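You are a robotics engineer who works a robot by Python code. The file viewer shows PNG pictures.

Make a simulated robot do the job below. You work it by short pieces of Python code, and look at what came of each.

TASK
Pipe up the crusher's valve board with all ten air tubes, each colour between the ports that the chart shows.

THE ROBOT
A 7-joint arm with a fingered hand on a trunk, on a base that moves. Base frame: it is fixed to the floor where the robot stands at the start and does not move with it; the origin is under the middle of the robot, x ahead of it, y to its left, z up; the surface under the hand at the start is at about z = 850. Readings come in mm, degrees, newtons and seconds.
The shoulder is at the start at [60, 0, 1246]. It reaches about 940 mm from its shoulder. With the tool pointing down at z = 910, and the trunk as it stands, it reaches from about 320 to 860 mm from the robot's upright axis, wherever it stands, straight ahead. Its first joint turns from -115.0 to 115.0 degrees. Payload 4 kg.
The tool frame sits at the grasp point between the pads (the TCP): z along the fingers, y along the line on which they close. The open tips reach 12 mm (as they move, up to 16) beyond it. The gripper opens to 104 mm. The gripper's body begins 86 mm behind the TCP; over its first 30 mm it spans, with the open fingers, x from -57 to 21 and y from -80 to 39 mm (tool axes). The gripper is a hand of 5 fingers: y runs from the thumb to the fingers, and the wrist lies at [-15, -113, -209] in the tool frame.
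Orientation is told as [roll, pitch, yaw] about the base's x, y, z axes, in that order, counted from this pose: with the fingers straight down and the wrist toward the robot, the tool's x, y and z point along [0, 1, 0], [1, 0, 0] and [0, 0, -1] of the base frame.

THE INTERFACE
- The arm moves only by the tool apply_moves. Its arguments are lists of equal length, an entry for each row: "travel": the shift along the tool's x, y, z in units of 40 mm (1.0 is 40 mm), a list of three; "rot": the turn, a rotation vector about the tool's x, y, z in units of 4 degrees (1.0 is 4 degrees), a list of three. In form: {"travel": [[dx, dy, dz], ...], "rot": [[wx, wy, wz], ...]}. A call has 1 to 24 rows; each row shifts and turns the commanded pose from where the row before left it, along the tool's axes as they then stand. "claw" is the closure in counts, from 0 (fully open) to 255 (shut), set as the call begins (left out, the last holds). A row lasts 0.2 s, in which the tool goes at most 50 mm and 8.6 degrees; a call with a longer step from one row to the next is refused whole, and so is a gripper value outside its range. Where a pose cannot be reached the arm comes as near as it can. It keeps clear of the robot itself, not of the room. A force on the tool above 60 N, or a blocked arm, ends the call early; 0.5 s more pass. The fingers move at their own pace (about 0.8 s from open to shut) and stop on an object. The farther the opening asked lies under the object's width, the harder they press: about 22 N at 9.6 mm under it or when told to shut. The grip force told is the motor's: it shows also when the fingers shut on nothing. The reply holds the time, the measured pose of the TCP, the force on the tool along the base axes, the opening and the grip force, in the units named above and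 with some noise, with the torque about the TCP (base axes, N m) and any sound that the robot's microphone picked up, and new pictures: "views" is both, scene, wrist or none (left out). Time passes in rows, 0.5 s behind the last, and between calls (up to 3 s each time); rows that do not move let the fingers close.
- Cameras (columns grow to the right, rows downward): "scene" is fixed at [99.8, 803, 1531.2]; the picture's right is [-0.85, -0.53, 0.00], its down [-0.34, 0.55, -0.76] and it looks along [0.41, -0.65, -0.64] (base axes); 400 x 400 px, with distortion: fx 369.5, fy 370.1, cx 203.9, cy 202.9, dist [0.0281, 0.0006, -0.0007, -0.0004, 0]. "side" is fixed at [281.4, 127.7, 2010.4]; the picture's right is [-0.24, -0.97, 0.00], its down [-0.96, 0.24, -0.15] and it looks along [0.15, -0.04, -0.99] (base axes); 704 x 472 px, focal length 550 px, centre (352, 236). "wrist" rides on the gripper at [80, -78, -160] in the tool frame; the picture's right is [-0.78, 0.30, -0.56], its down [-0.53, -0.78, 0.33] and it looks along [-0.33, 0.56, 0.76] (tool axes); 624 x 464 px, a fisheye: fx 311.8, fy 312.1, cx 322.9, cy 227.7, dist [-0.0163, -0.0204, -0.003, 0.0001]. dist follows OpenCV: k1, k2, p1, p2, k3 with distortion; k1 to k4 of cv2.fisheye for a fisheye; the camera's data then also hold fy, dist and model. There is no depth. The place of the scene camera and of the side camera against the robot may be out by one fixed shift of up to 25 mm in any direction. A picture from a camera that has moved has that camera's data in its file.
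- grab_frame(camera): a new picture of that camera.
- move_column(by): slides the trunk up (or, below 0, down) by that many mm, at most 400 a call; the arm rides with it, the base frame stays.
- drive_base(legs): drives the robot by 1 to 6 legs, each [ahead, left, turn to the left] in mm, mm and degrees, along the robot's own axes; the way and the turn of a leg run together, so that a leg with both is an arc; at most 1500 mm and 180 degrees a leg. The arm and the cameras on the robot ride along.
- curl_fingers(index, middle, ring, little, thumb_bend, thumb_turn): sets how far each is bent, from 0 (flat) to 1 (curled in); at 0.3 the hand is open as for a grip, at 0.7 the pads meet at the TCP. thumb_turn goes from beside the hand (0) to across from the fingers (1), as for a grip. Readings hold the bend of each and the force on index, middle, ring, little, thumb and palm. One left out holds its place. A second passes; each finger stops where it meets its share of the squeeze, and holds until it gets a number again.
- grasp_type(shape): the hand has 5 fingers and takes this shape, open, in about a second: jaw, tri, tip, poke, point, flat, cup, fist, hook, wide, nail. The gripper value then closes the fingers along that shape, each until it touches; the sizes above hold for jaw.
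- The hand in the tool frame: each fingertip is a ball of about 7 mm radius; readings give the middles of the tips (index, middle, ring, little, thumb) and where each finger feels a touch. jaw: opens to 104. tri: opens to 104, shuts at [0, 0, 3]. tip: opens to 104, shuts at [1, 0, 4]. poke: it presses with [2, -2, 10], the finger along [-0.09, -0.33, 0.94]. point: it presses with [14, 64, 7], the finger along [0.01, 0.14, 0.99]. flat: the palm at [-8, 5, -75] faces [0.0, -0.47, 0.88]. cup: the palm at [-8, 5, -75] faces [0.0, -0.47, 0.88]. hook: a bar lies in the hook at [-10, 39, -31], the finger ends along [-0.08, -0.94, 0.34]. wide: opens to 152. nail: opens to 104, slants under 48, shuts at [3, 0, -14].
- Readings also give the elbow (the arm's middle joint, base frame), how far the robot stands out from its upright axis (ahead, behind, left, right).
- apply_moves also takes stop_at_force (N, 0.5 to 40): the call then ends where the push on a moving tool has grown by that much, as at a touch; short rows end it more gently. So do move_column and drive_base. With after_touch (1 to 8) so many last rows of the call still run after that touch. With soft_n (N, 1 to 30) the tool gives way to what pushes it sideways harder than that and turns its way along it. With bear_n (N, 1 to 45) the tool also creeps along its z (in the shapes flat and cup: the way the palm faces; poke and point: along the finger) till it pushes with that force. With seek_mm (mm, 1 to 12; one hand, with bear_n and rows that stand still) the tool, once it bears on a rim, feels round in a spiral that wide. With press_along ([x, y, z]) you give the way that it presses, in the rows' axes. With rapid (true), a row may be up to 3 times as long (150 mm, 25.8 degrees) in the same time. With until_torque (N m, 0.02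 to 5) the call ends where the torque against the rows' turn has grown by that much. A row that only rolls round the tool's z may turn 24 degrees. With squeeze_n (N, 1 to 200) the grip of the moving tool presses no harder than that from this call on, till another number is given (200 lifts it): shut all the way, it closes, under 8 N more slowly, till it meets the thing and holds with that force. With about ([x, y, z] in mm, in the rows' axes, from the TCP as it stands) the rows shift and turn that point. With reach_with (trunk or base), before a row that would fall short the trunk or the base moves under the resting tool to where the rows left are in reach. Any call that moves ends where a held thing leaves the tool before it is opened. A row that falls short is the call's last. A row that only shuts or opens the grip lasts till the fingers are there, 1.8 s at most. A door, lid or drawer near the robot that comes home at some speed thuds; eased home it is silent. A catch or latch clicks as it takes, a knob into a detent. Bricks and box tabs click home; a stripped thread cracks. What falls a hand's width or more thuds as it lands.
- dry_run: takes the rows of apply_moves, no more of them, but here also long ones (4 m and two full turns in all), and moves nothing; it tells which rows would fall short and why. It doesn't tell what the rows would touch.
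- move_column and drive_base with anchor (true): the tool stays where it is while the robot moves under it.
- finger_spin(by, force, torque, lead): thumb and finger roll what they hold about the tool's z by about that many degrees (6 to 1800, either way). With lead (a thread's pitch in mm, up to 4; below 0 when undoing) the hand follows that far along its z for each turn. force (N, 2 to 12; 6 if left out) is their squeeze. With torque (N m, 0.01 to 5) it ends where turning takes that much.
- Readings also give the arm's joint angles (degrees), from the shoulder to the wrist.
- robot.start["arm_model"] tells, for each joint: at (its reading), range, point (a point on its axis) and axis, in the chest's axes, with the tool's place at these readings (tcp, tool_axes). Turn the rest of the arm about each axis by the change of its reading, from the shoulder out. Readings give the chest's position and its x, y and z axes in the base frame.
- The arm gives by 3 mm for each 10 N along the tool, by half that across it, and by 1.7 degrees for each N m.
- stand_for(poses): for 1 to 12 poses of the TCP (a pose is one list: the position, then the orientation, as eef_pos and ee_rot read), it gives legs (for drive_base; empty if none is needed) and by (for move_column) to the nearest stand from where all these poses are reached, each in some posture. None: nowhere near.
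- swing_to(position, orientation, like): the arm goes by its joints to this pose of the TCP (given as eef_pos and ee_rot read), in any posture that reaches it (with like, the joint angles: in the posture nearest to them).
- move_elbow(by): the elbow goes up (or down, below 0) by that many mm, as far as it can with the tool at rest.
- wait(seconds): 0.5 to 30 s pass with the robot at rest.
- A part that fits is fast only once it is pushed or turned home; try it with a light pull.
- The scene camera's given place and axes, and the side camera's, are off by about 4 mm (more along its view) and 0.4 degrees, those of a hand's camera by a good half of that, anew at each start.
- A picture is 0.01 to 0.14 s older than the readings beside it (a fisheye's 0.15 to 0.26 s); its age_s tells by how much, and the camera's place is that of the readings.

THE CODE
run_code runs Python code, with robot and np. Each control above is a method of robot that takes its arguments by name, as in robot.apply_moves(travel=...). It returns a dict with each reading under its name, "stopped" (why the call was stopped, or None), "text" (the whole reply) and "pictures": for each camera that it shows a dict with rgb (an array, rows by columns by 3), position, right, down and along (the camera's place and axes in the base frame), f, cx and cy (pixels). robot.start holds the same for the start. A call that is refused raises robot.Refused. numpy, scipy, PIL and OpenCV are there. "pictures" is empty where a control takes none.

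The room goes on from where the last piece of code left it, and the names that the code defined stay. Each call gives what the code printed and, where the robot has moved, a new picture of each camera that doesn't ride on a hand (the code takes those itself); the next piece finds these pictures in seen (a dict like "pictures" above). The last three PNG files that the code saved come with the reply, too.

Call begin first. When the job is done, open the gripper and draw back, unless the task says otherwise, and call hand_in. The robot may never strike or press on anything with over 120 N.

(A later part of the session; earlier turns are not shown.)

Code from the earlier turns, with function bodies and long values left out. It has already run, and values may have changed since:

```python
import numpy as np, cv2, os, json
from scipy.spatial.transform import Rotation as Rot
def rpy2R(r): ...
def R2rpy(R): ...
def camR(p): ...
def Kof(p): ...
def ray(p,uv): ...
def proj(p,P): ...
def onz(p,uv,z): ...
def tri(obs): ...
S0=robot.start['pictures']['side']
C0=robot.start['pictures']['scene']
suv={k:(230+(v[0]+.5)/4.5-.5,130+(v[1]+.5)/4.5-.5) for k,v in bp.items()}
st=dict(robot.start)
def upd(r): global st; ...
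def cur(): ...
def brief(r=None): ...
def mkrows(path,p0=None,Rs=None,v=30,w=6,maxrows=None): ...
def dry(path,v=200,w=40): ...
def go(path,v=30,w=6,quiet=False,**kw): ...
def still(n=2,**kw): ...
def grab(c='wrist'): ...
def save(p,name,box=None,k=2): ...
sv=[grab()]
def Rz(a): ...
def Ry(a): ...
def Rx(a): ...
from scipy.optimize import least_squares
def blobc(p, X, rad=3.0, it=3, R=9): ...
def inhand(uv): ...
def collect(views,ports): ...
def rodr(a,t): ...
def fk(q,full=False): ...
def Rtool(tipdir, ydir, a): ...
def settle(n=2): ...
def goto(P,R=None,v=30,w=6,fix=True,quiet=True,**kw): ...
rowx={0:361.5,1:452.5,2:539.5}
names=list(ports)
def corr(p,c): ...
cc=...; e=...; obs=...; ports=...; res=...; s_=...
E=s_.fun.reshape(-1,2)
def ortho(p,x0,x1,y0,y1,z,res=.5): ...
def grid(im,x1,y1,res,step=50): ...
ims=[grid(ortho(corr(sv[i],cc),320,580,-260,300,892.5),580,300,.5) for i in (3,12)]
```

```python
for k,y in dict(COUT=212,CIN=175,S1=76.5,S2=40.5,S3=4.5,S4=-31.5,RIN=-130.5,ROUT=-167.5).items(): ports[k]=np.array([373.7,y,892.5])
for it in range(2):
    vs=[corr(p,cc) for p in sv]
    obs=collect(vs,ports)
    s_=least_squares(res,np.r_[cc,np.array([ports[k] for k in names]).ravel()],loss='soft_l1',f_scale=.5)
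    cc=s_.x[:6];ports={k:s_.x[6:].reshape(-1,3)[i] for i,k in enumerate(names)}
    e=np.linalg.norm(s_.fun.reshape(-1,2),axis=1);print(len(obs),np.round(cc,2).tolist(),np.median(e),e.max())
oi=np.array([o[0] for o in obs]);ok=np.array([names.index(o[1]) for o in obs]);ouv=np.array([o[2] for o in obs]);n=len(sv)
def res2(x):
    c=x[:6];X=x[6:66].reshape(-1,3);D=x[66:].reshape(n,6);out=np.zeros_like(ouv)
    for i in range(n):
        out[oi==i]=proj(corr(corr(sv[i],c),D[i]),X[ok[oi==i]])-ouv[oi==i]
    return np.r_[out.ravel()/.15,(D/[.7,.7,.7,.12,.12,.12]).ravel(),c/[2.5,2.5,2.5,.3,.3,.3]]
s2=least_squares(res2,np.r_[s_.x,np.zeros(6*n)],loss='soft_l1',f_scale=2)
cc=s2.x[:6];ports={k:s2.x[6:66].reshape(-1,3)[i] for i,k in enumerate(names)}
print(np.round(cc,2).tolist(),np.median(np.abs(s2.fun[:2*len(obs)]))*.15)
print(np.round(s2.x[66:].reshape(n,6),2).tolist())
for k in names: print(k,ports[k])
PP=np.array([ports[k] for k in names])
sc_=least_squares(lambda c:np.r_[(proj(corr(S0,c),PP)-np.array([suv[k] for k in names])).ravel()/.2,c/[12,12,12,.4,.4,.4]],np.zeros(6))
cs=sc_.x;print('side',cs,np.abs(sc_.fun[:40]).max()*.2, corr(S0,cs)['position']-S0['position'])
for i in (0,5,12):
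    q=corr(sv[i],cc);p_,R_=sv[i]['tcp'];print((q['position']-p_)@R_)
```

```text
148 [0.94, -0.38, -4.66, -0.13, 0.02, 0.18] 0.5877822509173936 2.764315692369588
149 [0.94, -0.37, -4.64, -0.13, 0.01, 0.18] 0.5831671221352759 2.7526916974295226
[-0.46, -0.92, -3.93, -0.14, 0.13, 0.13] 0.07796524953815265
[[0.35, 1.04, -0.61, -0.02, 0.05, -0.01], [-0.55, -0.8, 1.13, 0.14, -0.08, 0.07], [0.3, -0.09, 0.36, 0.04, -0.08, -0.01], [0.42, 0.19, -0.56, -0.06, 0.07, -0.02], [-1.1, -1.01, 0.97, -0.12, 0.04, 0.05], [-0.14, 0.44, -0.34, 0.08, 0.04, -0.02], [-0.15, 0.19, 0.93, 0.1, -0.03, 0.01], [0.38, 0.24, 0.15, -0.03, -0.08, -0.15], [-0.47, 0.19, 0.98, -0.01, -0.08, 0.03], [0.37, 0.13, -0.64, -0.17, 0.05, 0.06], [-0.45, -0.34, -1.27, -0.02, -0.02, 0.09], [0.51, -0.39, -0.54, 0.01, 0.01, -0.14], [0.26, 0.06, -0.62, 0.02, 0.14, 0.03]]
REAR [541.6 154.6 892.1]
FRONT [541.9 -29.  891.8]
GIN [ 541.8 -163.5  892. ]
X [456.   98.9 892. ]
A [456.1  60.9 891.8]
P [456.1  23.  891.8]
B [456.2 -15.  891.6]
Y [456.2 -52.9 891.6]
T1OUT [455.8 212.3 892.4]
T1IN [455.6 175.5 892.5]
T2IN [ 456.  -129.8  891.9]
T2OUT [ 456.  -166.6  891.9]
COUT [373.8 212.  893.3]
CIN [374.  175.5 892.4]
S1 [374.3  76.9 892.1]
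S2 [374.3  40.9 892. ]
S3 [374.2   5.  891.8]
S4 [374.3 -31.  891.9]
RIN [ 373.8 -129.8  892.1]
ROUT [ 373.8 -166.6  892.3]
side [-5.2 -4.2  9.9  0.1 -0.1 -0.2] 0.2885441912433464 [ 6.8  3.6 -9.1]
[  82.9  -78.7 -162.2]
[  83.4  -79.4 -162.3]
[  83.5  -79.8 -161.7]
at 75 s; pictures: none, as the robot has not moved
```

```python
yv=-np.array(C0['along']); zv=np.array([0.7,0.7,-0.2]); zv-=yv*(zv@yv); zv/=np.linalg.norm(zv)
Rv=np.c_[np.cross(yv,zv),yv,zv]
Pv=C0['position']+400*np.array(C0['along'])+zv*50
print(Pv,R2rpy(Rv))
path=[([450,-40,1100],rpy2R([0,0,30])),([450,250,1200],rpy2R([0,-30,30])),(Pv,Rv)]
d=dry(path);print(d)
if d.startswith('every'):
    go(path);still(3,claw=222);brief();print(st['joint angles'])
    h1=grab('scene');save(h1,'a.png',k=3)
    w1=grab();im=cv2.resize(w1['rgb'],None,fx=3,fy=3,interpolation=cv2.INTER_CUBIC);p_,R_=cur();q=corr(w1,cc)
    for t in np.array(st['fingertips'])[[0,4]]:
        X=p_+R_@t;uv=proj(q,X)[0];r=7/np.linalg.norm(X-q['position'])*312
        cv2.circle(im,tuple(((uv+.5)*3-.5).round().astype(int).tolist()),int(r*3),(255,0,0),1)
    save(im,'b.png',box=(750,650,1150,1050),k=2)
```

```text
[ 298.5  577.9 1262.3] [-73.1 -40.1 122.3]
every row is in reach
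fingertips at the last pose, as now bent (base frame): [[297.0, 593.0, 1270.0], [274.0, 542.0, 1274.0], [280.0, 528.0, 1286.0], [282.0, 518.0, 1296.0], [312.0, 568.0, 1247.0]]
t 83.1 pos [302.8, 578.0, 1259.7] rot [-72.9, -39.9, 121.7] F [0.2, 0.5, -0.4] T [0.02, 0.0, 0.02] w 20.9 ff [0.0, 0.0, 0.0, 0.1, 0.0, 0.0] stop None ["joints allow a turn about the tool's z of: [340.0, -70.0]"]
t 84.3 pos [302.9, 578.3, 1259.6] rot [-72.9, -39.9, 121.9] F [-0.4, 0.3, 0.4] T [-0.02, 0.01, -0.04] w 12.5 ff [0.1, 0.0, 0.0, 0.0, 0.2, 0.1] stop None ['mean force: [0.02, 0.06, 0.1]', "joints allow a turn about the tool's z of: [340.0, -70.0]"]
[-68.2, 33.5, -0.7, 113.1, -3.1, -68.6, -46.4]
at 84 s; pictures: scene, side, a.png, b.png
```

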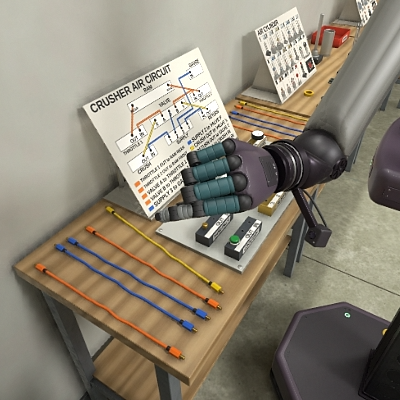

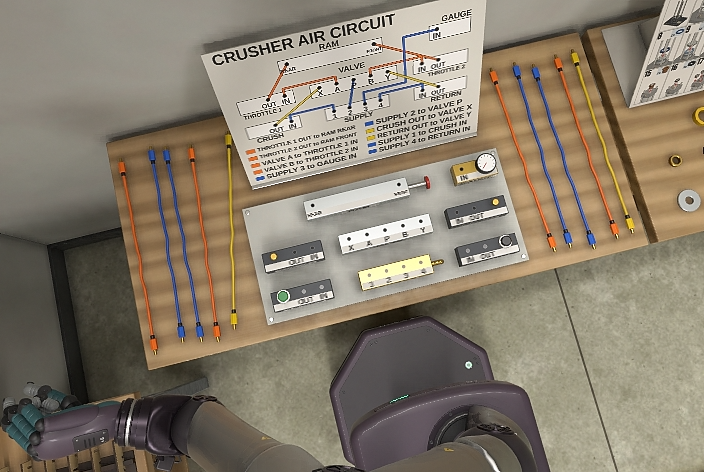

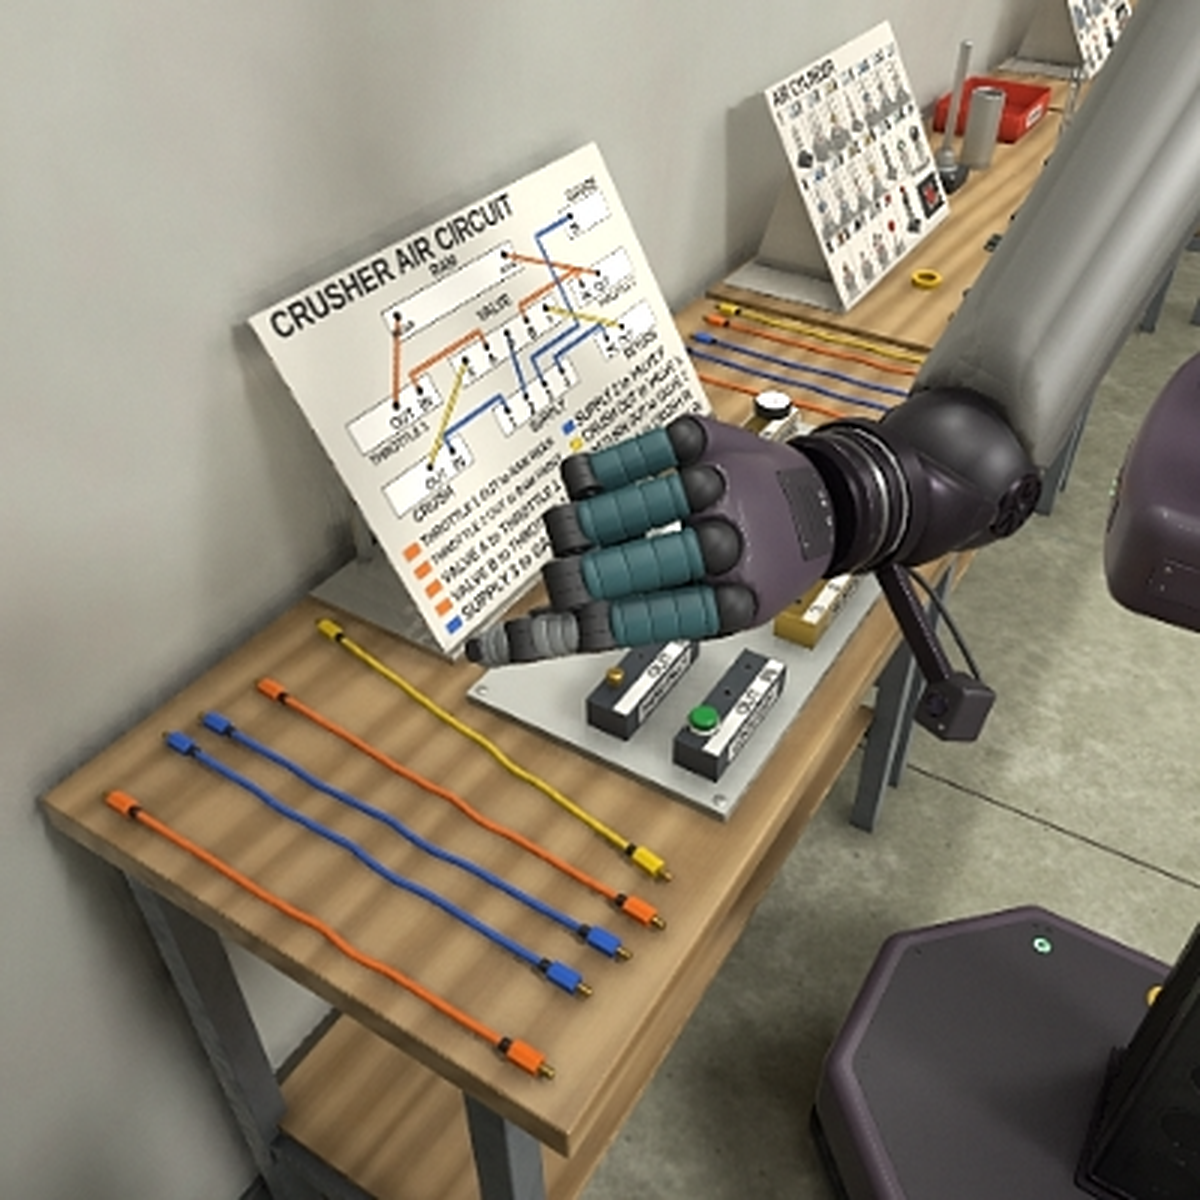

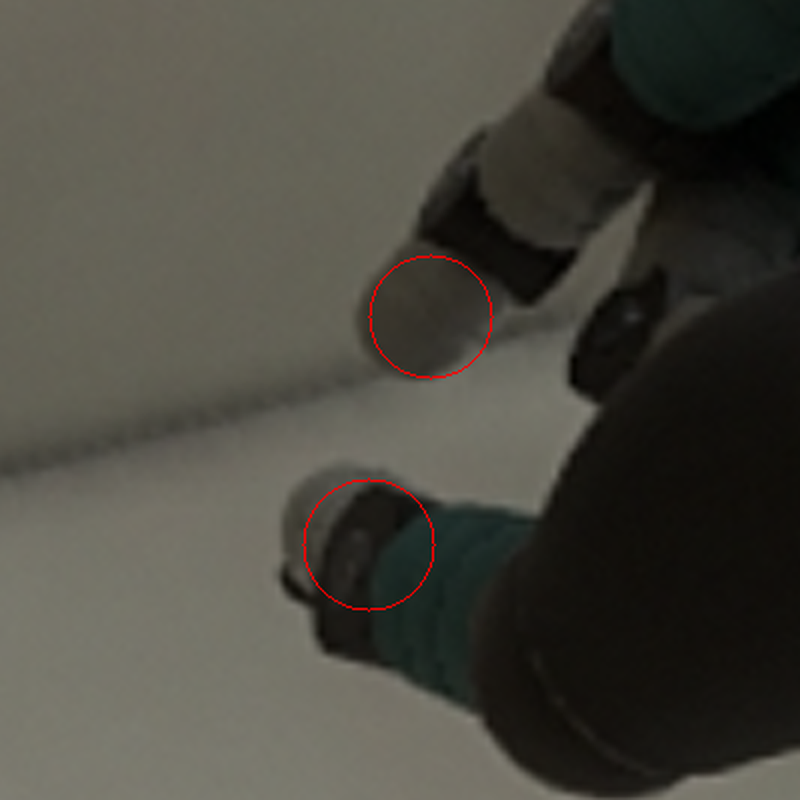

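```python
def toolrect(p,plane,val,a0,a1,b0,b1,res=.3):
    # plane 'y': cols = z (descending), rows = x ; plane 'x': cols = z, rows = y
    P0,R=p['tcp']
    zs=np.arange(a1,a0,-res);bs=np.arange(b0,b1,res);gb,gz=np.meshgrid(bs,zs,indexing='ij')
    T=np.c_[gb.ravel(),np.full(gb.size,val),gz.ravel()] if plane=='y' else np.c_[np.full(gb.size,val),gb.ravel(),gz.ravel()]
    uv=proj(p,P0+T@R.T).astype(np.float32)
    im=cv2.remap(p['rgb'],uv[:,0].reshape(gb.shape),uv[:,1].reshape(gb.shape),cv2.INTER_CUBIC)
    for z in range(int(np.ceil(a0/20)*20),a1,20):
        c=int((a1-z)/res);cv2.putText(im,str(z),(c-12,14),0,.4,(255,0,0),1)
        for b in range(int(np.ceil(b0/20)*20),b1,20):
            r=int((b-b0)/res);cv2.drawMarker(im,(c,r),(255,0,0),cv2.MARKER_CROSS,7,1);cv2.putText(im,str(b),(2,r+4),0,.4,(255,0,0),1)
    return im
save(toolrect(h1,'y',20,-240,30,-80,100),'a.png',k=1)
# second view: -x toward the scene camera
xv=np.array(C0['along']); hv=np.array([0.5,0.85,-0.2]); hv-=xv*(hv@xv); hv/=np.linalg.norm(hv)
ov=np.cross(hv,xv); zv=.8*hv-.6*ov; Rv2=np.c_[xv,np.cross(zv,xv),zv]
Pv2=C0['position']+420*np.array(C0['along'])+zv*40
d=dry([(Pv2,Rv2)]);print(R2rpy(Rv2),d)
if d.startswith('every'):
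    goto(Pv2,Rv2,quiet=False);h2=grab('scene');save(toolrect(h2,'x',-10,-240,30,-150,80),'b.png',k=1)
```

```text
[-101.6   48.8  107. ] every row is in reach
fingertips at the last pose, as now bent (base frame): [[307.0, 558.0, 1256.0], [261.0, 531.0, 1267.0], [248.0, 536.0, 1280.0], [238.0, 540.0, 1287.0], [312.0, 540.0, 1277.0]]
t 90.1 pos [307.8, 547.8, 1265.7] rot [-101.6, 48.7, 107.1] F [-0.3, -0.4, -0.8] T [0.02, -0.01, -0.02] w 13.4 ff [0.0, 0.0, 0.0, 0.0, 0.0, 0.0] stop None ['mean force: [0.1, -0.63, -0.65]', "joints allow a turn about the tool's z of: [360.0, 0.0]"]
at 90 s; pictures: scene, side, a.png, b.png
```

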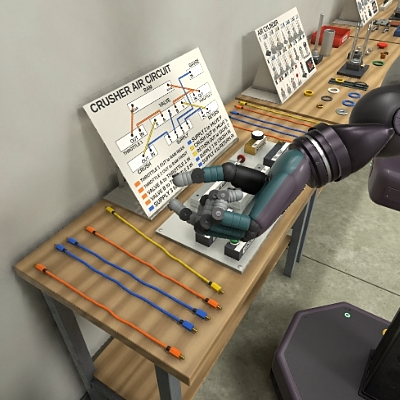

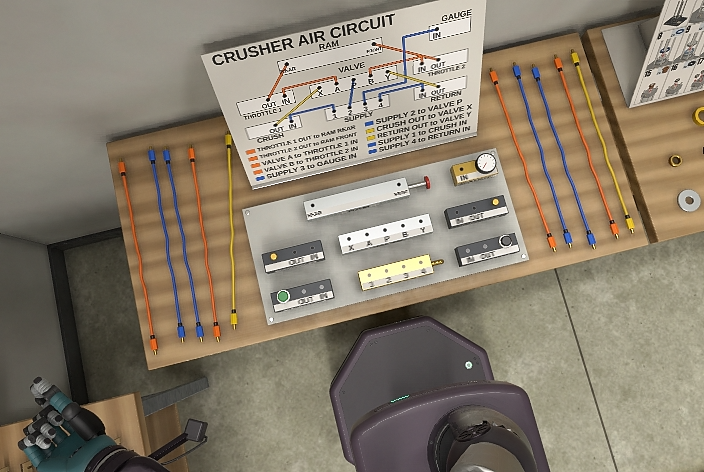

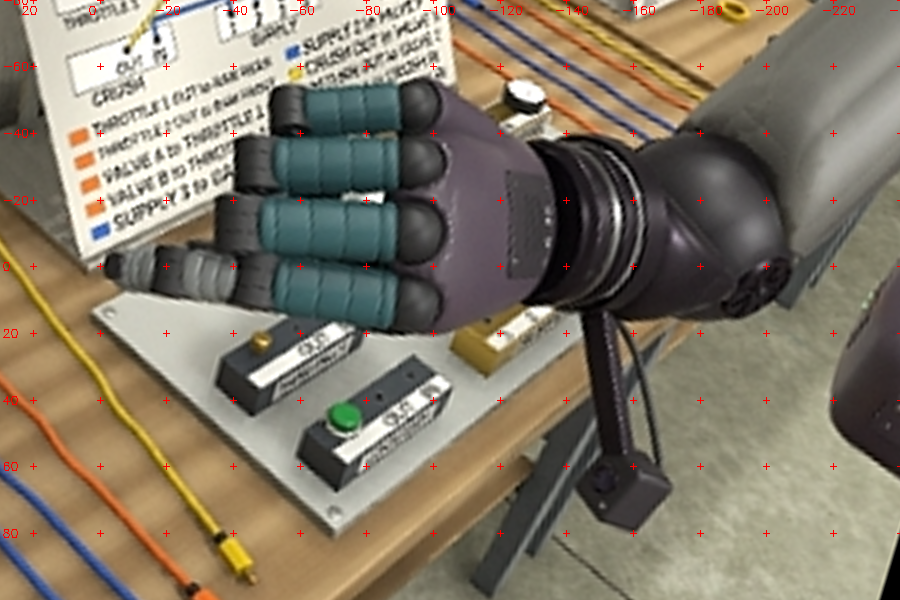

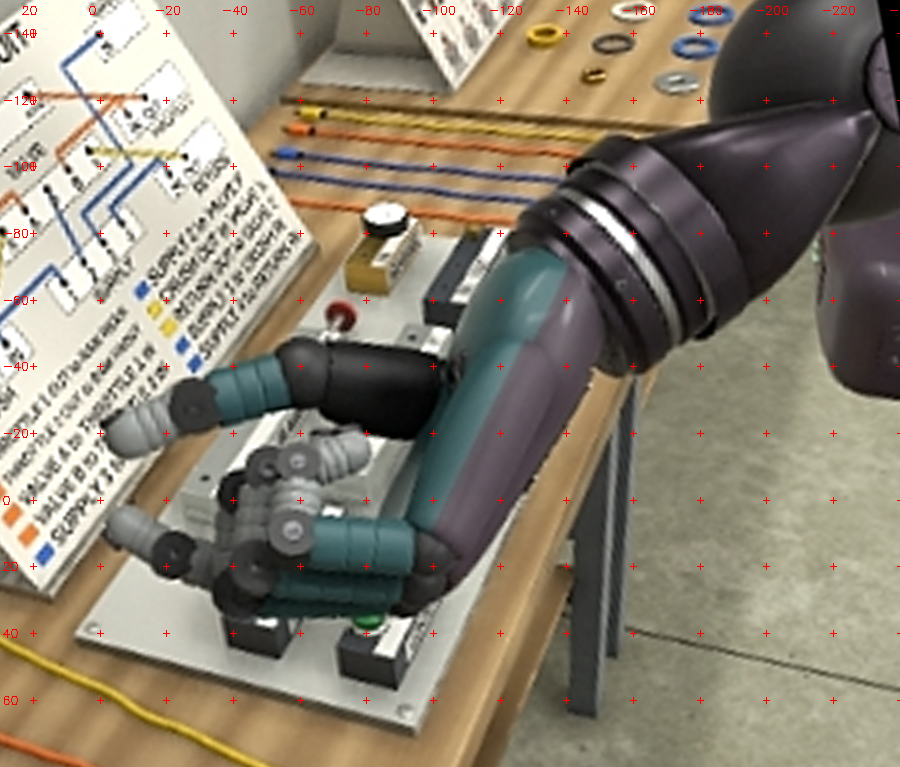

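```python
save(C0,'a.png',box=(180,120,330,270),k=8)
q=corr(sv[0],cc)
save(sv[0],'b.png',box=(180,230,290,345),k=10)
save(sv[1],'c.png',box=(240,380,340,464),k=10)
```

```text
at 90 s; pictures: a.png, b.png, c.png
```

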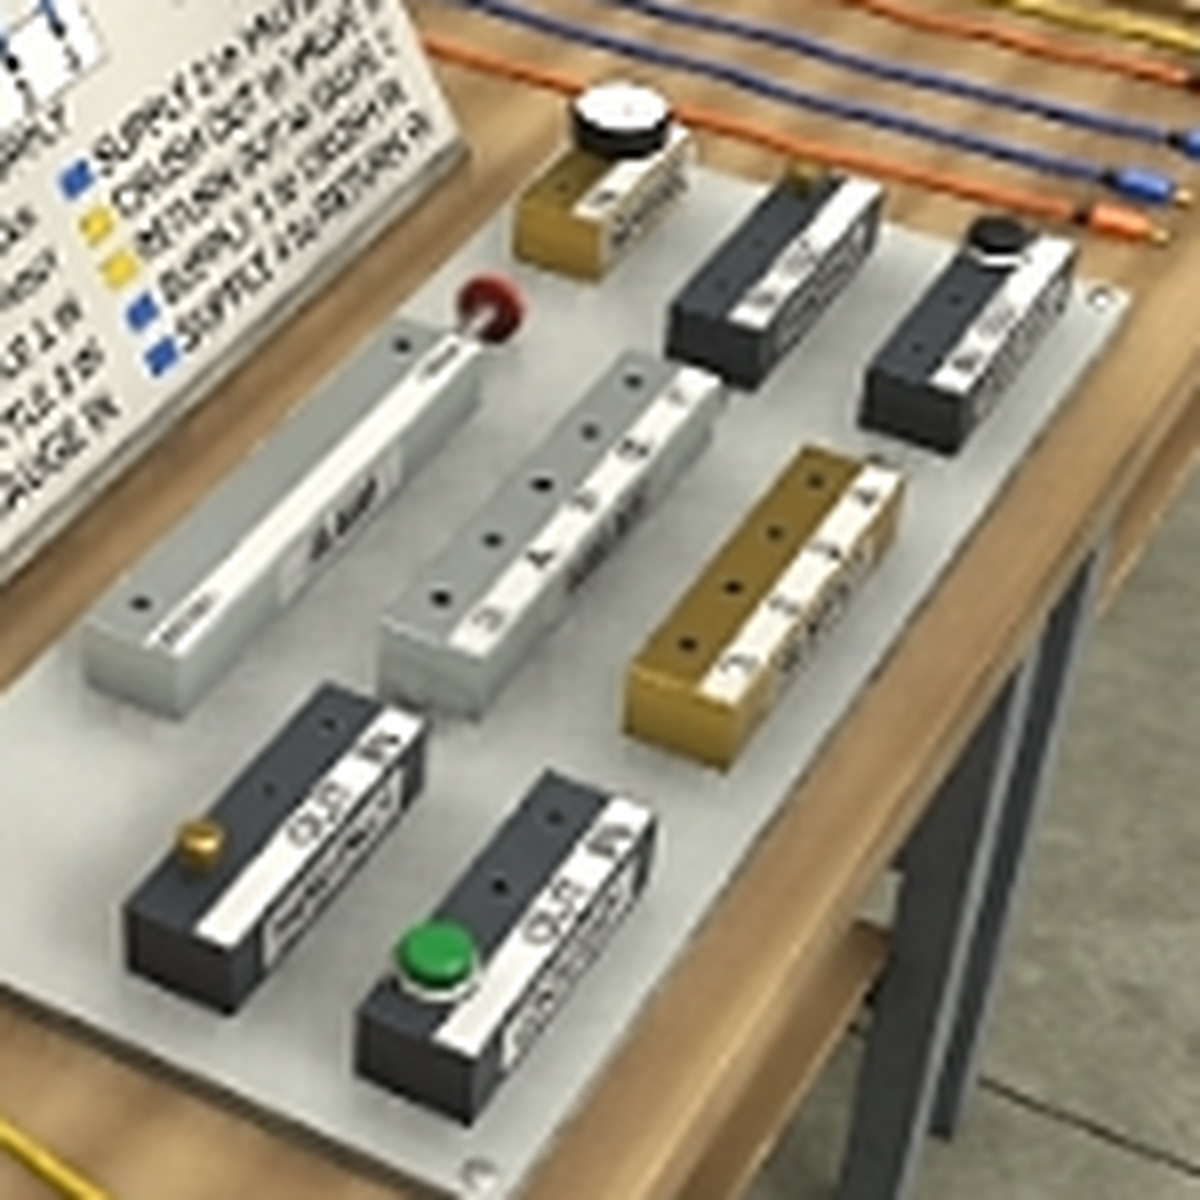

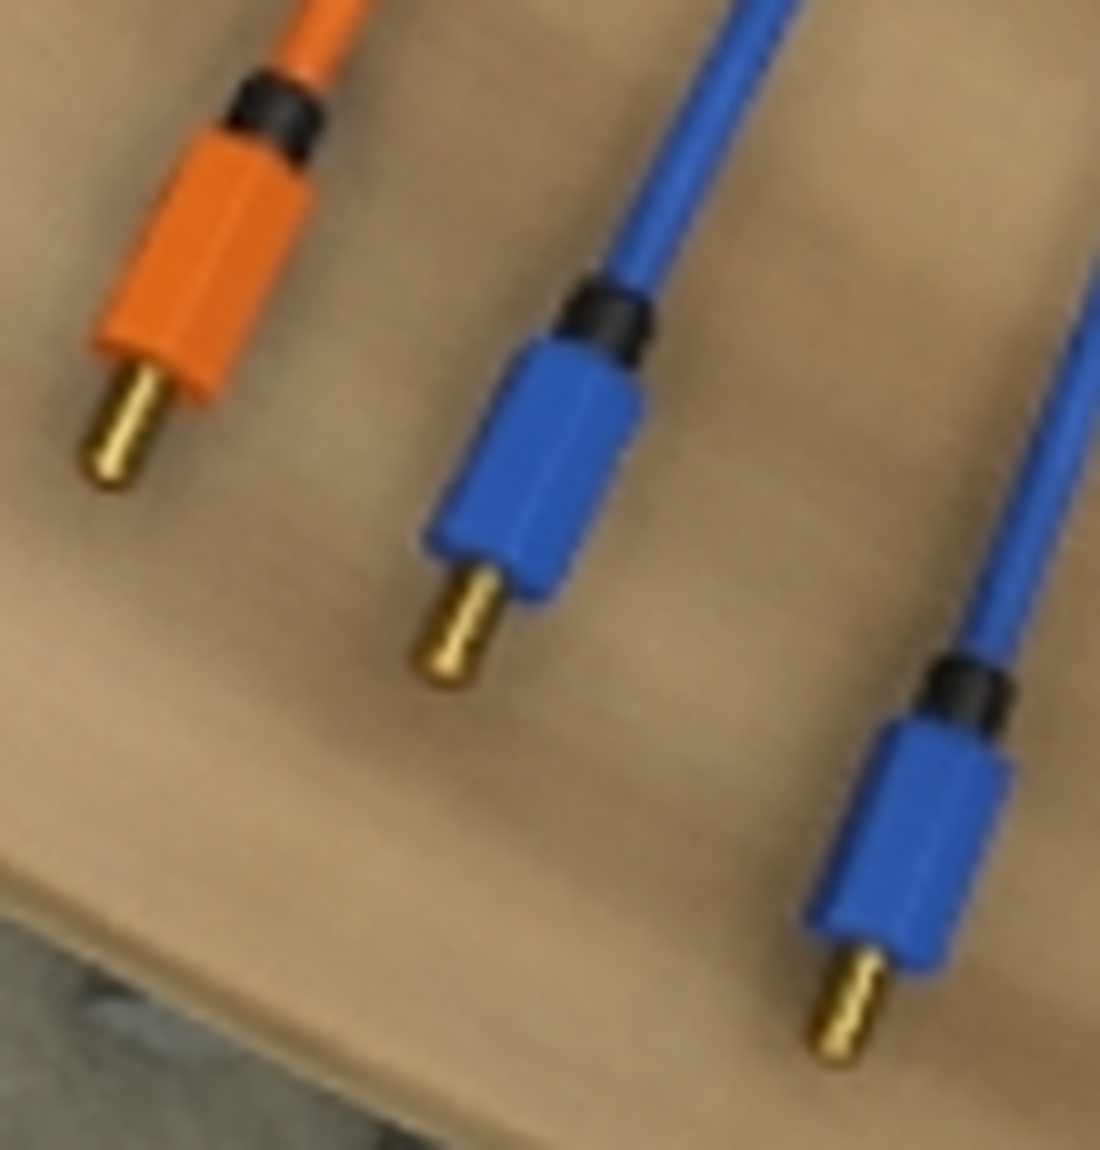

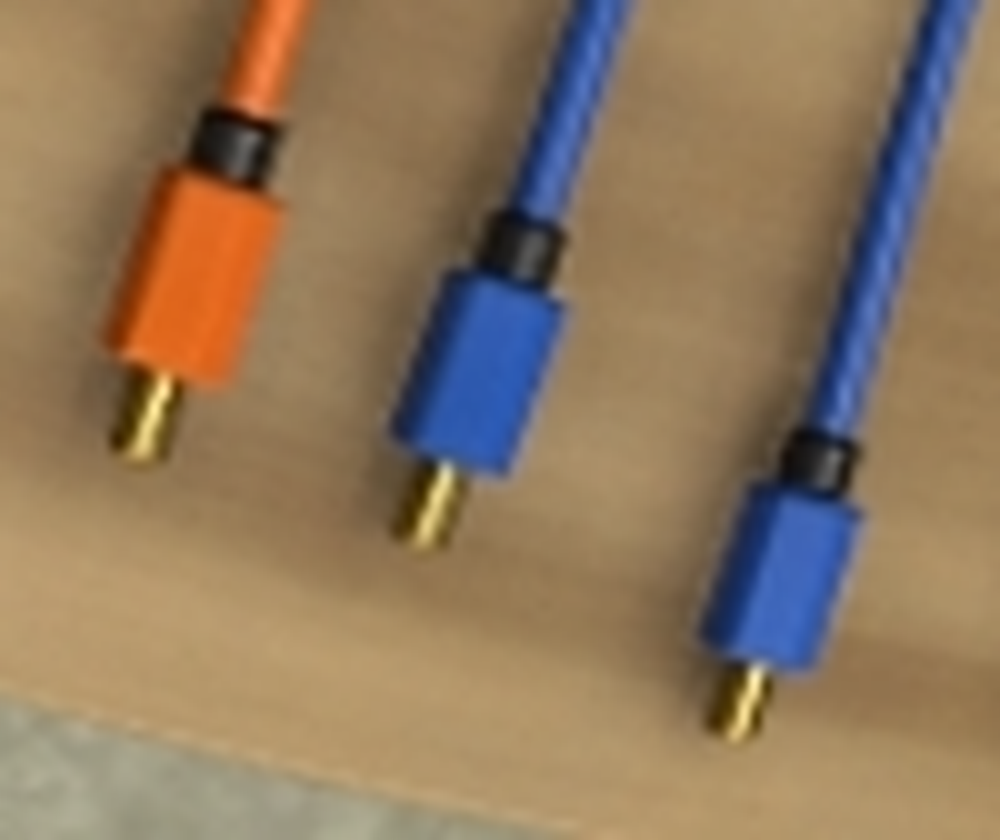

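```python
def un(uv,box,k): return np.array([box[0]+(uv[0]+.5)/k-.5,box[1]+(uv[1]+.5)/k-.5])
cuv={k:un(v,(180,120),8) for k,v in dict(REAR=(141,603),FRONT=(402,345),GIN=(565,187),X=(441,598),A=(492,540),P=(542,484),B=(590,432),Y=(633,381),T1OUT=(270,789),T1IN=(329,724),COUT=(500,887),CIN=(555,817),S1=(687,643),S2=(733,586),S3=(774,533),S4=(815,481),RIN=(918,347),ROUT=(955,299)).items()}
kk=list(cuv)
sc_=least_squares(lambda c:np.r_[(proj(corr(C0,c),np.array([ports[k] for k in kk]))-np.array([cuv[k] for k in kk])).ravel()/.2,c/[12,12,12,.4,.4,.4]],np.zeros(6))
csc=sc_.x;print('scene',csc,np.abs(sc_.fun[:36]).max()*.2, corr(C0,csc)['position']-C0['position'])
SC=corr(C0,csc);SD=corr(S0,cs)
print('chart TL',tri([(SC,un((247,319),(0,0),3)),(SD,un((49,246),(190,0),4.5))]))
print('chart BL',tri([(SC,un((446,655),(0,0),3)),(SD,un((281,850),(190,0),4.5))]))
print('chart BR',tri([(SC,un((716,414),(0,0),3)),(SD,un((1289,603),(190,0),4.5))]))
print('chart TR',tri([(SC,un((594,142),(0,0),3)),(corr(sv[3],cc),un((1094,232),(0,0),2))]))
print('table FL',tri([(SC,un((568,1135),(0,0),3)),(SD,un((243,1249),(100,120),5))]))
print('table BL',tri([(SC,un((37,797),(0,0),3)),(SD,un((33,115),(100,120),5))]))
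print('plate FL',tri([(SC,un((724,817),(0,0),3)),(SD,un((173,878),(230,130),4.5))]))
print('plate BL',tri([(SC,un((468,693),(0,0),3)),(SD,un((54,356),(230,130),4.5))]))
print('plate FR',tri([(corr(sv[0],cc),un((263,485),(0,0),2)),(corr(sv[1],cc),un((401,817),(0,0),2))]))
print('green',tri([(SC,un((437,948),(180,120),8)),(SD,un((239,749),(230,130),4.5))]))
print('gauge',tri([(SC,un((620,104),(180,120),8)),(SD,un((1152,146),(230,130),4.5))]))
print('knob',tri([(SC,un((200,835),(180,120),8)),(SD,un((197,570),(230,130),4.5))]))
for a,b in [((108,470),(141,445)),((445,668),(424,530)),((834,1045),(737,725))]:
    print('tip',tri([(corr(sv[0],cc),un(a,(180,230),10)),(corr(sv[1],cc),un(b,(240,380),10))]))
print('collar',tri([(corr(sv[0],cc),un((275,112),(180,230),10)),(corr(sv[1],cc),un((236,147),(240,380),10))]))
print('other chart BL',tri([(SC,un((845,308),(0,0),3)),(corr(sv[9],cc),un((853,236),(0,0),2))]))
print(onz(SD,[(640,245),(651,242),(580,35),(600,30)],850))
```

```text
scene [-8.1  0.4  2.4 -0.3 -0.1  0.3] 0.41101557352013174 [ 7.7  3.  -1.9]
chart TL (array([ 782.4,  272. , 1138.3]), [0.16772107296392025, 0.2897818136449794])
chart BL (array([617.5, 272.6, 861.1]), [1.1216266276190887, 1.4464473435221479])
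chart BR (array([ 617.1, -226.4,  856.7]), [0.30558846411336404, 0.45835885530276427])
chart TR (array([ 779.2, -223.2, 1138.4]), [0.1828604071034366, 0.33860806201727656])
table FL (array([298.3, 560.2, 847. ]), [0.21107092838813005, 0.16989017856972885])
table BL (array([797.5, 561.1, 848.6]), [1.0036296888100795, 1.1099132391438038])
plate FL (array([327.5, 301.1, 857.2]), [0.08426541125274, 0.11767510683167634])
plate BL (array([575.9, 301.3, 861.4]), [0.5225428915502622, 0.6054079685616663])
plate FR (array([ 327.3, -255.8,  863.6]), [0.4963854992260551, 0.4675600446260768])
green (array([373.7, 253.8, 902. ]), [0.012704100650596727, 0.02331630441152871])
gauge (array([ 540.7, -212.8,  905.9]), [0.10260861162915438, 0.20356050681104126])
knob (array([455.5, 254. , 906.7]), [0.12582352001263597, 0.18448805673952282])
tip (array([ 331.2, -314.3,  859.8]), [0.29888645198018793, 0.2833862075163416])
tip (array([ 331.3, -348.4,  859.6]), [0.3940582917396176, 0.3551903940844451])
tip (array([ 317.1, -394.5,  860.6]), [0.4855759451642432, 0.41722827502599963])
collar (array([ 366. , -311.7,  862.9]), [0.2150843347895168, 0.15999001961480927])
other chart BL (array([ 600.4, -569.9,  854.5]), [0.1740350526444416, 0.25297422550506077])
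[[ 300.3 -496.3  850. ]
 [ 300.8 -520.9  850. ]
 [ 785.8 -518.3  850. ]
 [ 786.5 -565.6  850. ]]
at 90 s; pictures: none, as the robot has not moved
```

```python
def chain(pts):
    out=[]
    for (a,ra),(b,rb) in zip(pts[:-1],pts[1:]):
        a=np.array(a,float);b=np.array(b,float);n=max(1,int(np.linalg.norm(b-a)/(.6*min(ra,rb))))
        out+=[np.r_[a+(b-a)*t,ra+(rb-ra)*t] for t in np.linspace(0,1,n+1)]
    return out
def handsph(op=0):
    o=op/2
    S={'index':chain([((0,13+o,4),7),((2,24+o*.85,-11),8),((4,33+o*.6,-34),9),((11,32,-82),10)]),
    'thumb':chain([((0,-13-o,3),7),((1,-22-o*.8,-16),8),((3,-33-o*.5,-50),11),((8,-30,-90),13)]),
    'curl':chain([((-9,-3,-47),7),((-10,6,-30),8),((-12,34,-29),9),((-11,33,-84),10)])+chain([((-25,-8,-56),7),((-27,-2,-38),7.5),((-30,27,-35),8.5),((-31,28,-84),10)])+chain([((-37,-8,-62),7),((-42,-4,-46),7),((-46,15,-45),7.5),((-48,20,-84),9)]),
    'palm':sum([chain([((x,22,-92),14),((x*.6-6,-55,-125),16)]) for x in (8,-10,-28,-44)],[]),
    'wrist':chain([((-15,-64,-143),37),((-15,-113,-209),44)]),
    'cam':chain([((20,-80,-168),8),((80,-84,-168),8)])+[np.array([87,-86,-172,23.])]}
    return np.vstack(list(S.values())),np.array(sum([[k]*len(v) for k,v in S.items()],[]))
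BOX={'table':(298,798,-1500,561,600,850),'plate':(327,576,-256,301,850,860),'wall':(805,900,-2000,2000,0,2500),
'ram':(514,554,-46,172,850,892),'rod':(521,547,-92,-46,862,890),'gauge':(515,554,-240,-145,850,892),'dial':(521,561,-233,-193,850,907),
'valve':(429,468,-73,119,850,892),'t1':(429,468,156,277,850,892),'t2':(429,468,-232,-110,850,892),'k1':(448,464,246,262,850,907),'k2':(448,464,-217,-201,850,907),
'supply':(347,386,-51,97,850,892),'crush':(347,386,156,277,850,892),'ret':(347,386,-232,-110,850,892),'btn1':(358,390,238,270,850,905),'btn2':(358,390,-225,-193,850,905),
'stuff':(330,800,-1500,-565,850,875),'chart2':(598,800,-1000,-567,850,1120)}
filled={}
def boxd(P,b):
    lo=np.array(b[0::2]);hi=np.array(b[1::2]);d=np.maximum(lo-P,P-hi)
    return np.linalg.norm(np.maximum(d,0),axis=1)+np.minimum(d.max(1),0)
def envd(P,skip=(),plugs=True,tubeh=15):
    D={k:boxd(P,b) for k,b in BOX.items() if k not in skip}
    n=np.array([-.863,0,.506]);dpl=(P-[615,0,857])@n
    dy=np.maximum(-227-P[:,1],P[:,1]-273);dz=P[:,2]-1140;dd=np.c_[dpl,dy,dz]
    D['chart']=np.linalg.norm(np.maximum(dd,0),axis=1)+np.minimum(dd.max(1),0)
    if plugs:
        for k in filled:
            if k in skip: continue
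            X=ports[k];dd=np.c_[np.hypot(P[:,0]-X[0],P[:,1]-X[1])-6.5,P[:,2]-(892+30+tubeh)]
            D['P_'+k]=np.linalg.norm(np.maximum(dd,0),axis=1)+np.minimum(dd.max(1),0)
    return D
def clear(P,R,op=0,skip=(),n=4,**kw):
    S,lab=handsph(op);W=np.array(P)+S[:,:3]@R.T;D=envd(W,skip,**kw);out=[]
    for k,d in D.items():
        d=d-S[:,3]
        for l in set(lab):
            out.append((round(float(d[lab==l].min()),1),str(l),k))
    return sorted(out)[:n]
def pathclear(path,op=0,skip=(),**kw):
    p,R=cur();best=(1e9,)
    for p1,R1 in path:
        p1=np.array(p1,float);rv=Rot.from_matrix(R.T@R1).as_rotvec();n=max(1,int(max(np.linalg.norm(p1-p)/15,np.degrees(np.linalg.norm(rv))/5)))
        for t in np.linspace(0,1,n+1)[1:]:
            c=clear(p+(p1-p)*t,R@Rot.from_rotvec(rv*t).as_matrix(),op,skip,n=1,**kw)[0]
            if c[0]<best[0]: best=c+((p+(p1-p)*t).round().tolist(),)
        p,R=p1,R1
    return best
def safe(path,op=0,minc=10,skip=()):
    d=dry(path);c=pathclear(path,op,skip)
    okk=d.startswith('every') and c[0]>=minc
    if not okk: print('NOT OK',c,d)
    return okk
path=[([450,300,1200],rpy2R([-40,0,50])),([450,-100,1100],rpy2R([-30,0,60])),([430,-300,1000],rpy2R([-40,0,80])),([420,-290,915],rpy2R([-48,0,90]))]
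print(pathclear(path))
if safe(path):
    go(path);still(2);brief();print(st['joint angles'],st['elbow'])
    w2=grab();save(w2,'a.png')
```

```text
(34.8, 'index', 'btn2', [420.0, -290.0, 915.0])
t 101.3 pos [418.6, -289.8, 916.4] rot [-48.1, 0.3, 89.6] F [-0.4, 0.0, -0.5] T [0.03, -0.04, -0.03] w 13.4 ff [0.0, 0.0, 0.0, 0.1, 0.0, 0.0] stop None ["joints allow a turn about the tool's z of: [360.0, -160.0]"]
t 101.8 pos [418.6, -289.7, 916.4] rot [-48.1, 0.3, 89.6] F [-0.5, -0.3, 0.3] T [-0.03, -0.05, 0.01] w 13.4 ff [0.0, 0.0, 0.0, 0.0, 0.1, 0.0] stop None ['mean force: [0.05, 0.17, -0.41]', "joints allow a turn about the tool's z of: [360.0, -160.0]"]
[50.3, 66.9, -15.5, 91.8, -106.3, -76.8, -42.5] [267.8, -249.4, 1380.7]
at 102 s; pictures: scene, side, a.png
```

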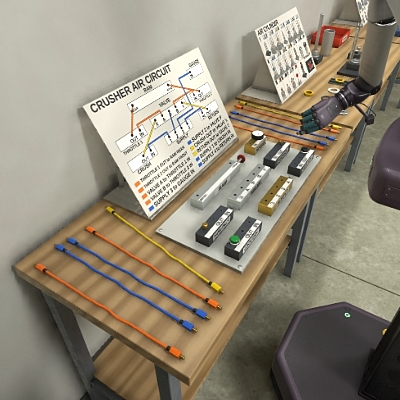

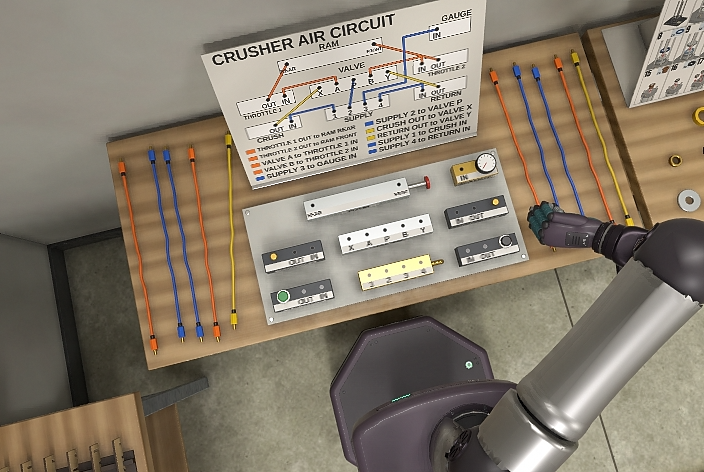

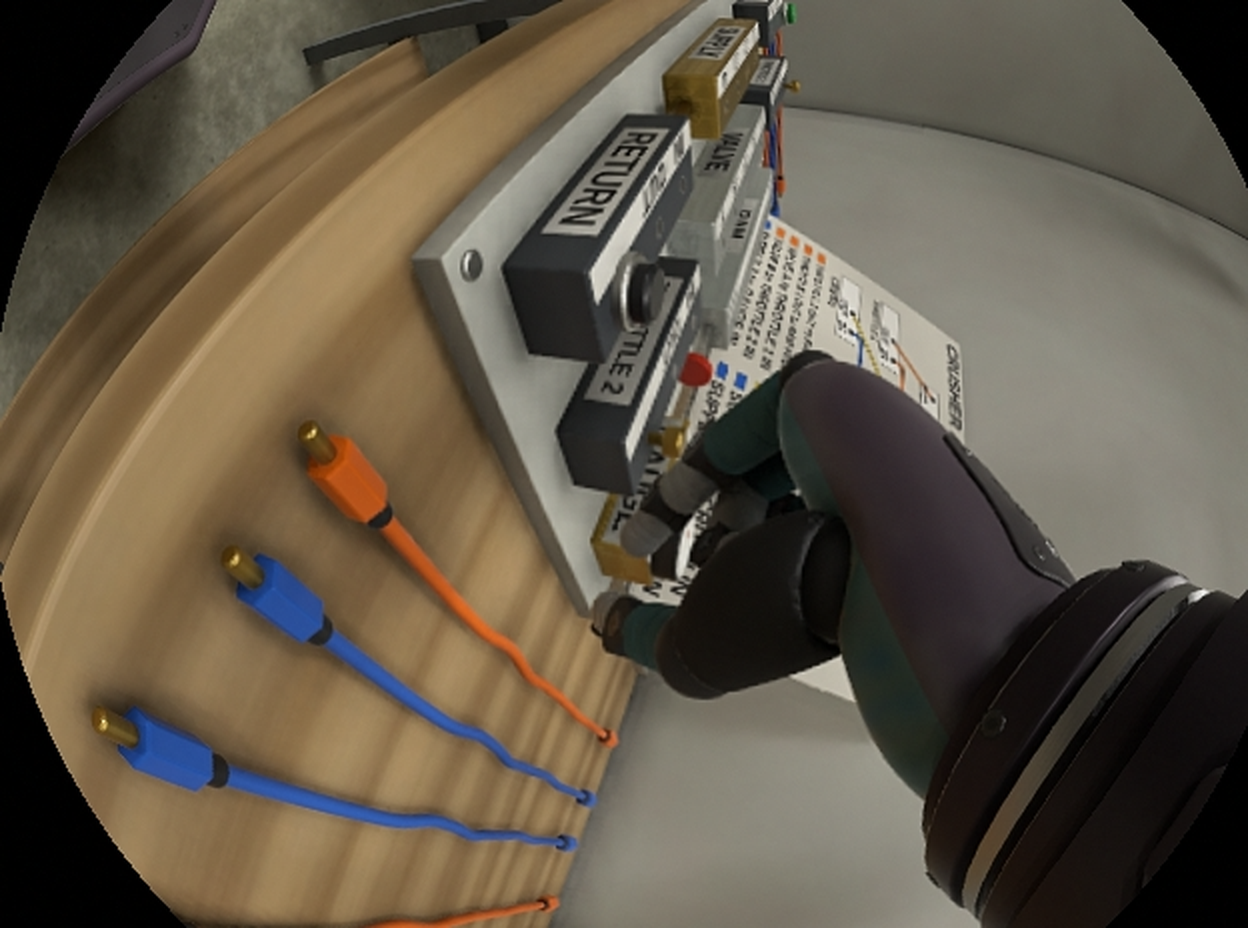

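```python
def persp(p,X,half=25,N=600,up=(0,0,1)):
    # pinhole re-view centred on point X, +-half mm at that distance
    d=np.array(X,float)-p['position'];L=np.linalg.norm(d);d/=L
    r=np.cross(d,up);r/=np.linalg.norm(r);dn=np.cross(d,r)
    g=(np.arange(N)-N/2+.5)*2*half/N;gv,gu=np.meshgrid(g,g,indexing='ij')
    P=np.array(X)+gu.reshape(-1,1)*r+gv.reshape(-1,1)*dn
    uv=proj(p,P).astype(np.float32)
    im=cv2.remap(p['rgb'],uv[:,0].reshape(N,N),uv[:,1].reshape(N,N),cv2.INTER_CUBIC)
    return dict(position=p['position'],right=r,down=dn,along=d,f=L*N/2/half,cx=N/2-.5,cy=N/2-.5,rgb=im)
q=corr(w2,cc)
vv=[persp(q,X,20) for X in ([345,-313,858],[345,-347,858])]
v2=[persp(corr(sv[0],cc),X,25,up=(1,0,0)) for X in ([349,-313,858],[349,-347,858])]
save(np.vstack([np.hstack([v['rgb'] for v in vv]),np.hstack([v['rgb'] for v in v2])]),'a.png',k=1)
for a,b,c in [((108,470),(141,445),(308,431)),((445,668),(424,530),(231,556)),((834,1045),(737,725),(102,719))]:
    print('tip',tri([(corr(sv[0],cc),un(a,(180,230),10)),(corr(sv[1],cc),un(b,(240,380),10)),(q,un(c,(0,0),2))]))
```

```text
tip (array([ 331.8, -316. ,  855.6]), [1.8779618566206895, 0.8105312274874769, 2.9348910600247344])
tip (array([ 331.7, -350.5,  855.8]), [1.774793883736542, 0.6128251647450188, 2.6597714208319467])
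tip (array([ 317.2, -396.9,  857.4]), [1.5981745289554259, 0.37421429363765124, 2.4259330676392885])
at 102 s; pictures: a.png
```

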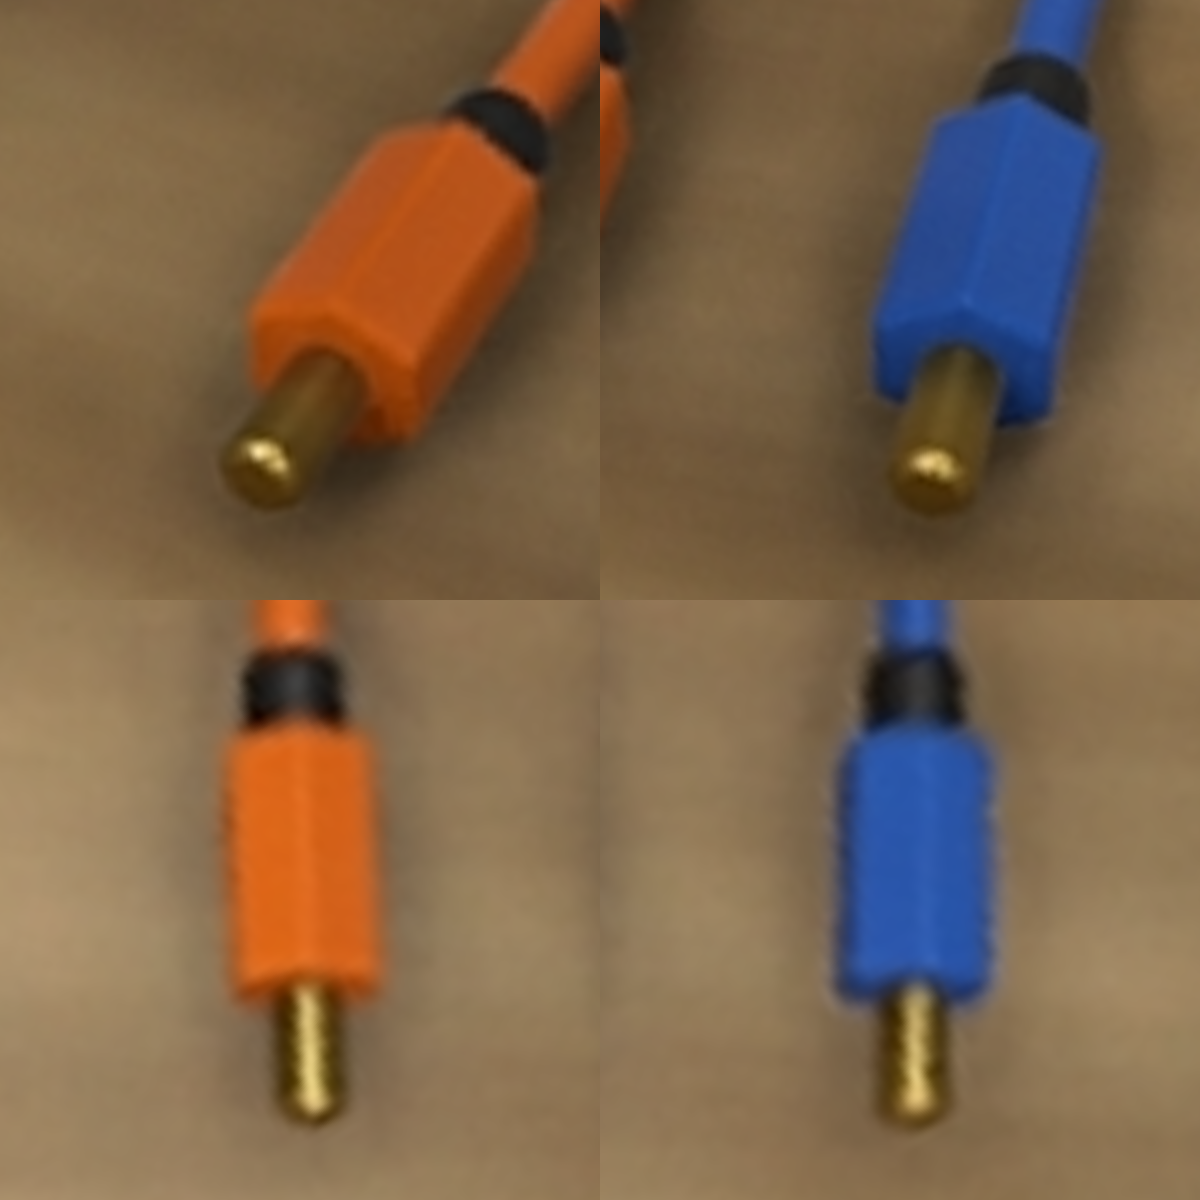

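```python
PIN=np.array([0.5,-0.3,3.5]); A=48
def Rpick(psi,a=None): return rpy2R([90-(a or A),0,psi])
def Rins(psi,a=None): return rpy2R([-(a or A),0,psi])
def tcp_for(X,R,loc=None): return np.array(X,float)-R@(PIN if loc is None else loc)
R=Rpick(90);P=tcp_for([352,-315,890],R)
path=[([400,-300,970],rpy2R([-20,0,90])),([360,-315,950],R),(P,R)]
print(clear(tcp_for([352,-315,857.5],R),R,op=8))
if safe(path):
    go(path,claw=205);goto(P,R,quiet=False);print(st['joint angles'],st['elbow'],st['fingertips'])
    w3=grab();save(w3,'a.png');save(grid(ortho(corr(w3,cc),300,420,-420,-260,856.5,res=.2),420,-260,.2,step=10),'b.png',k=1)
```

```text
[(-0.2, 'index', 'table'), (0.5, 'thumb', 'table'), (4.9, 'curl', 'table'), (19.0, 'curl', 'plate')]
t 106.0 pos [355.8, -315.8, 893.4] rot [42.3, -0.4, 90.3] F [0.5, 0.4, -0.1] T [-0.03, 0.01, 0.01] w 19.4 ff [0.0, 0.1, 0.1, 0.0, 0.1, 0.0] stop None ["joints allow a turn about the tool's z of: [150.0, -10.0]"]
t 107.9 pos [356.5, -312.9, 890.8] rot [41.7, 0.1, 89.9] F [0.3, 0.6, 0.6] T [0.02, 0.01, 0.0] w 19.4 ff [0.0, 0.1, 0.0, 0.0, 0.0, 0.0] stop None ['mean force: [-0.31, -0.19, -0.79]', "joints allow a turn about the tool's z of: [150.0, -10.0]"]
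[30.1, 89.3, -36.0, 45.7, -144.6, -107.5, 45.4] [363.3, -176.2, 1238.8] [[0.2, 16.7, 4.0], [-8.4, -2.9, -46.6], [-24.7, -6.9, -55.2], [-35.8, -7.9, -60.7], [-0.1, -17.7, 2.8]]
at 108 s; pictures: scene, side, a.png, b.png
```

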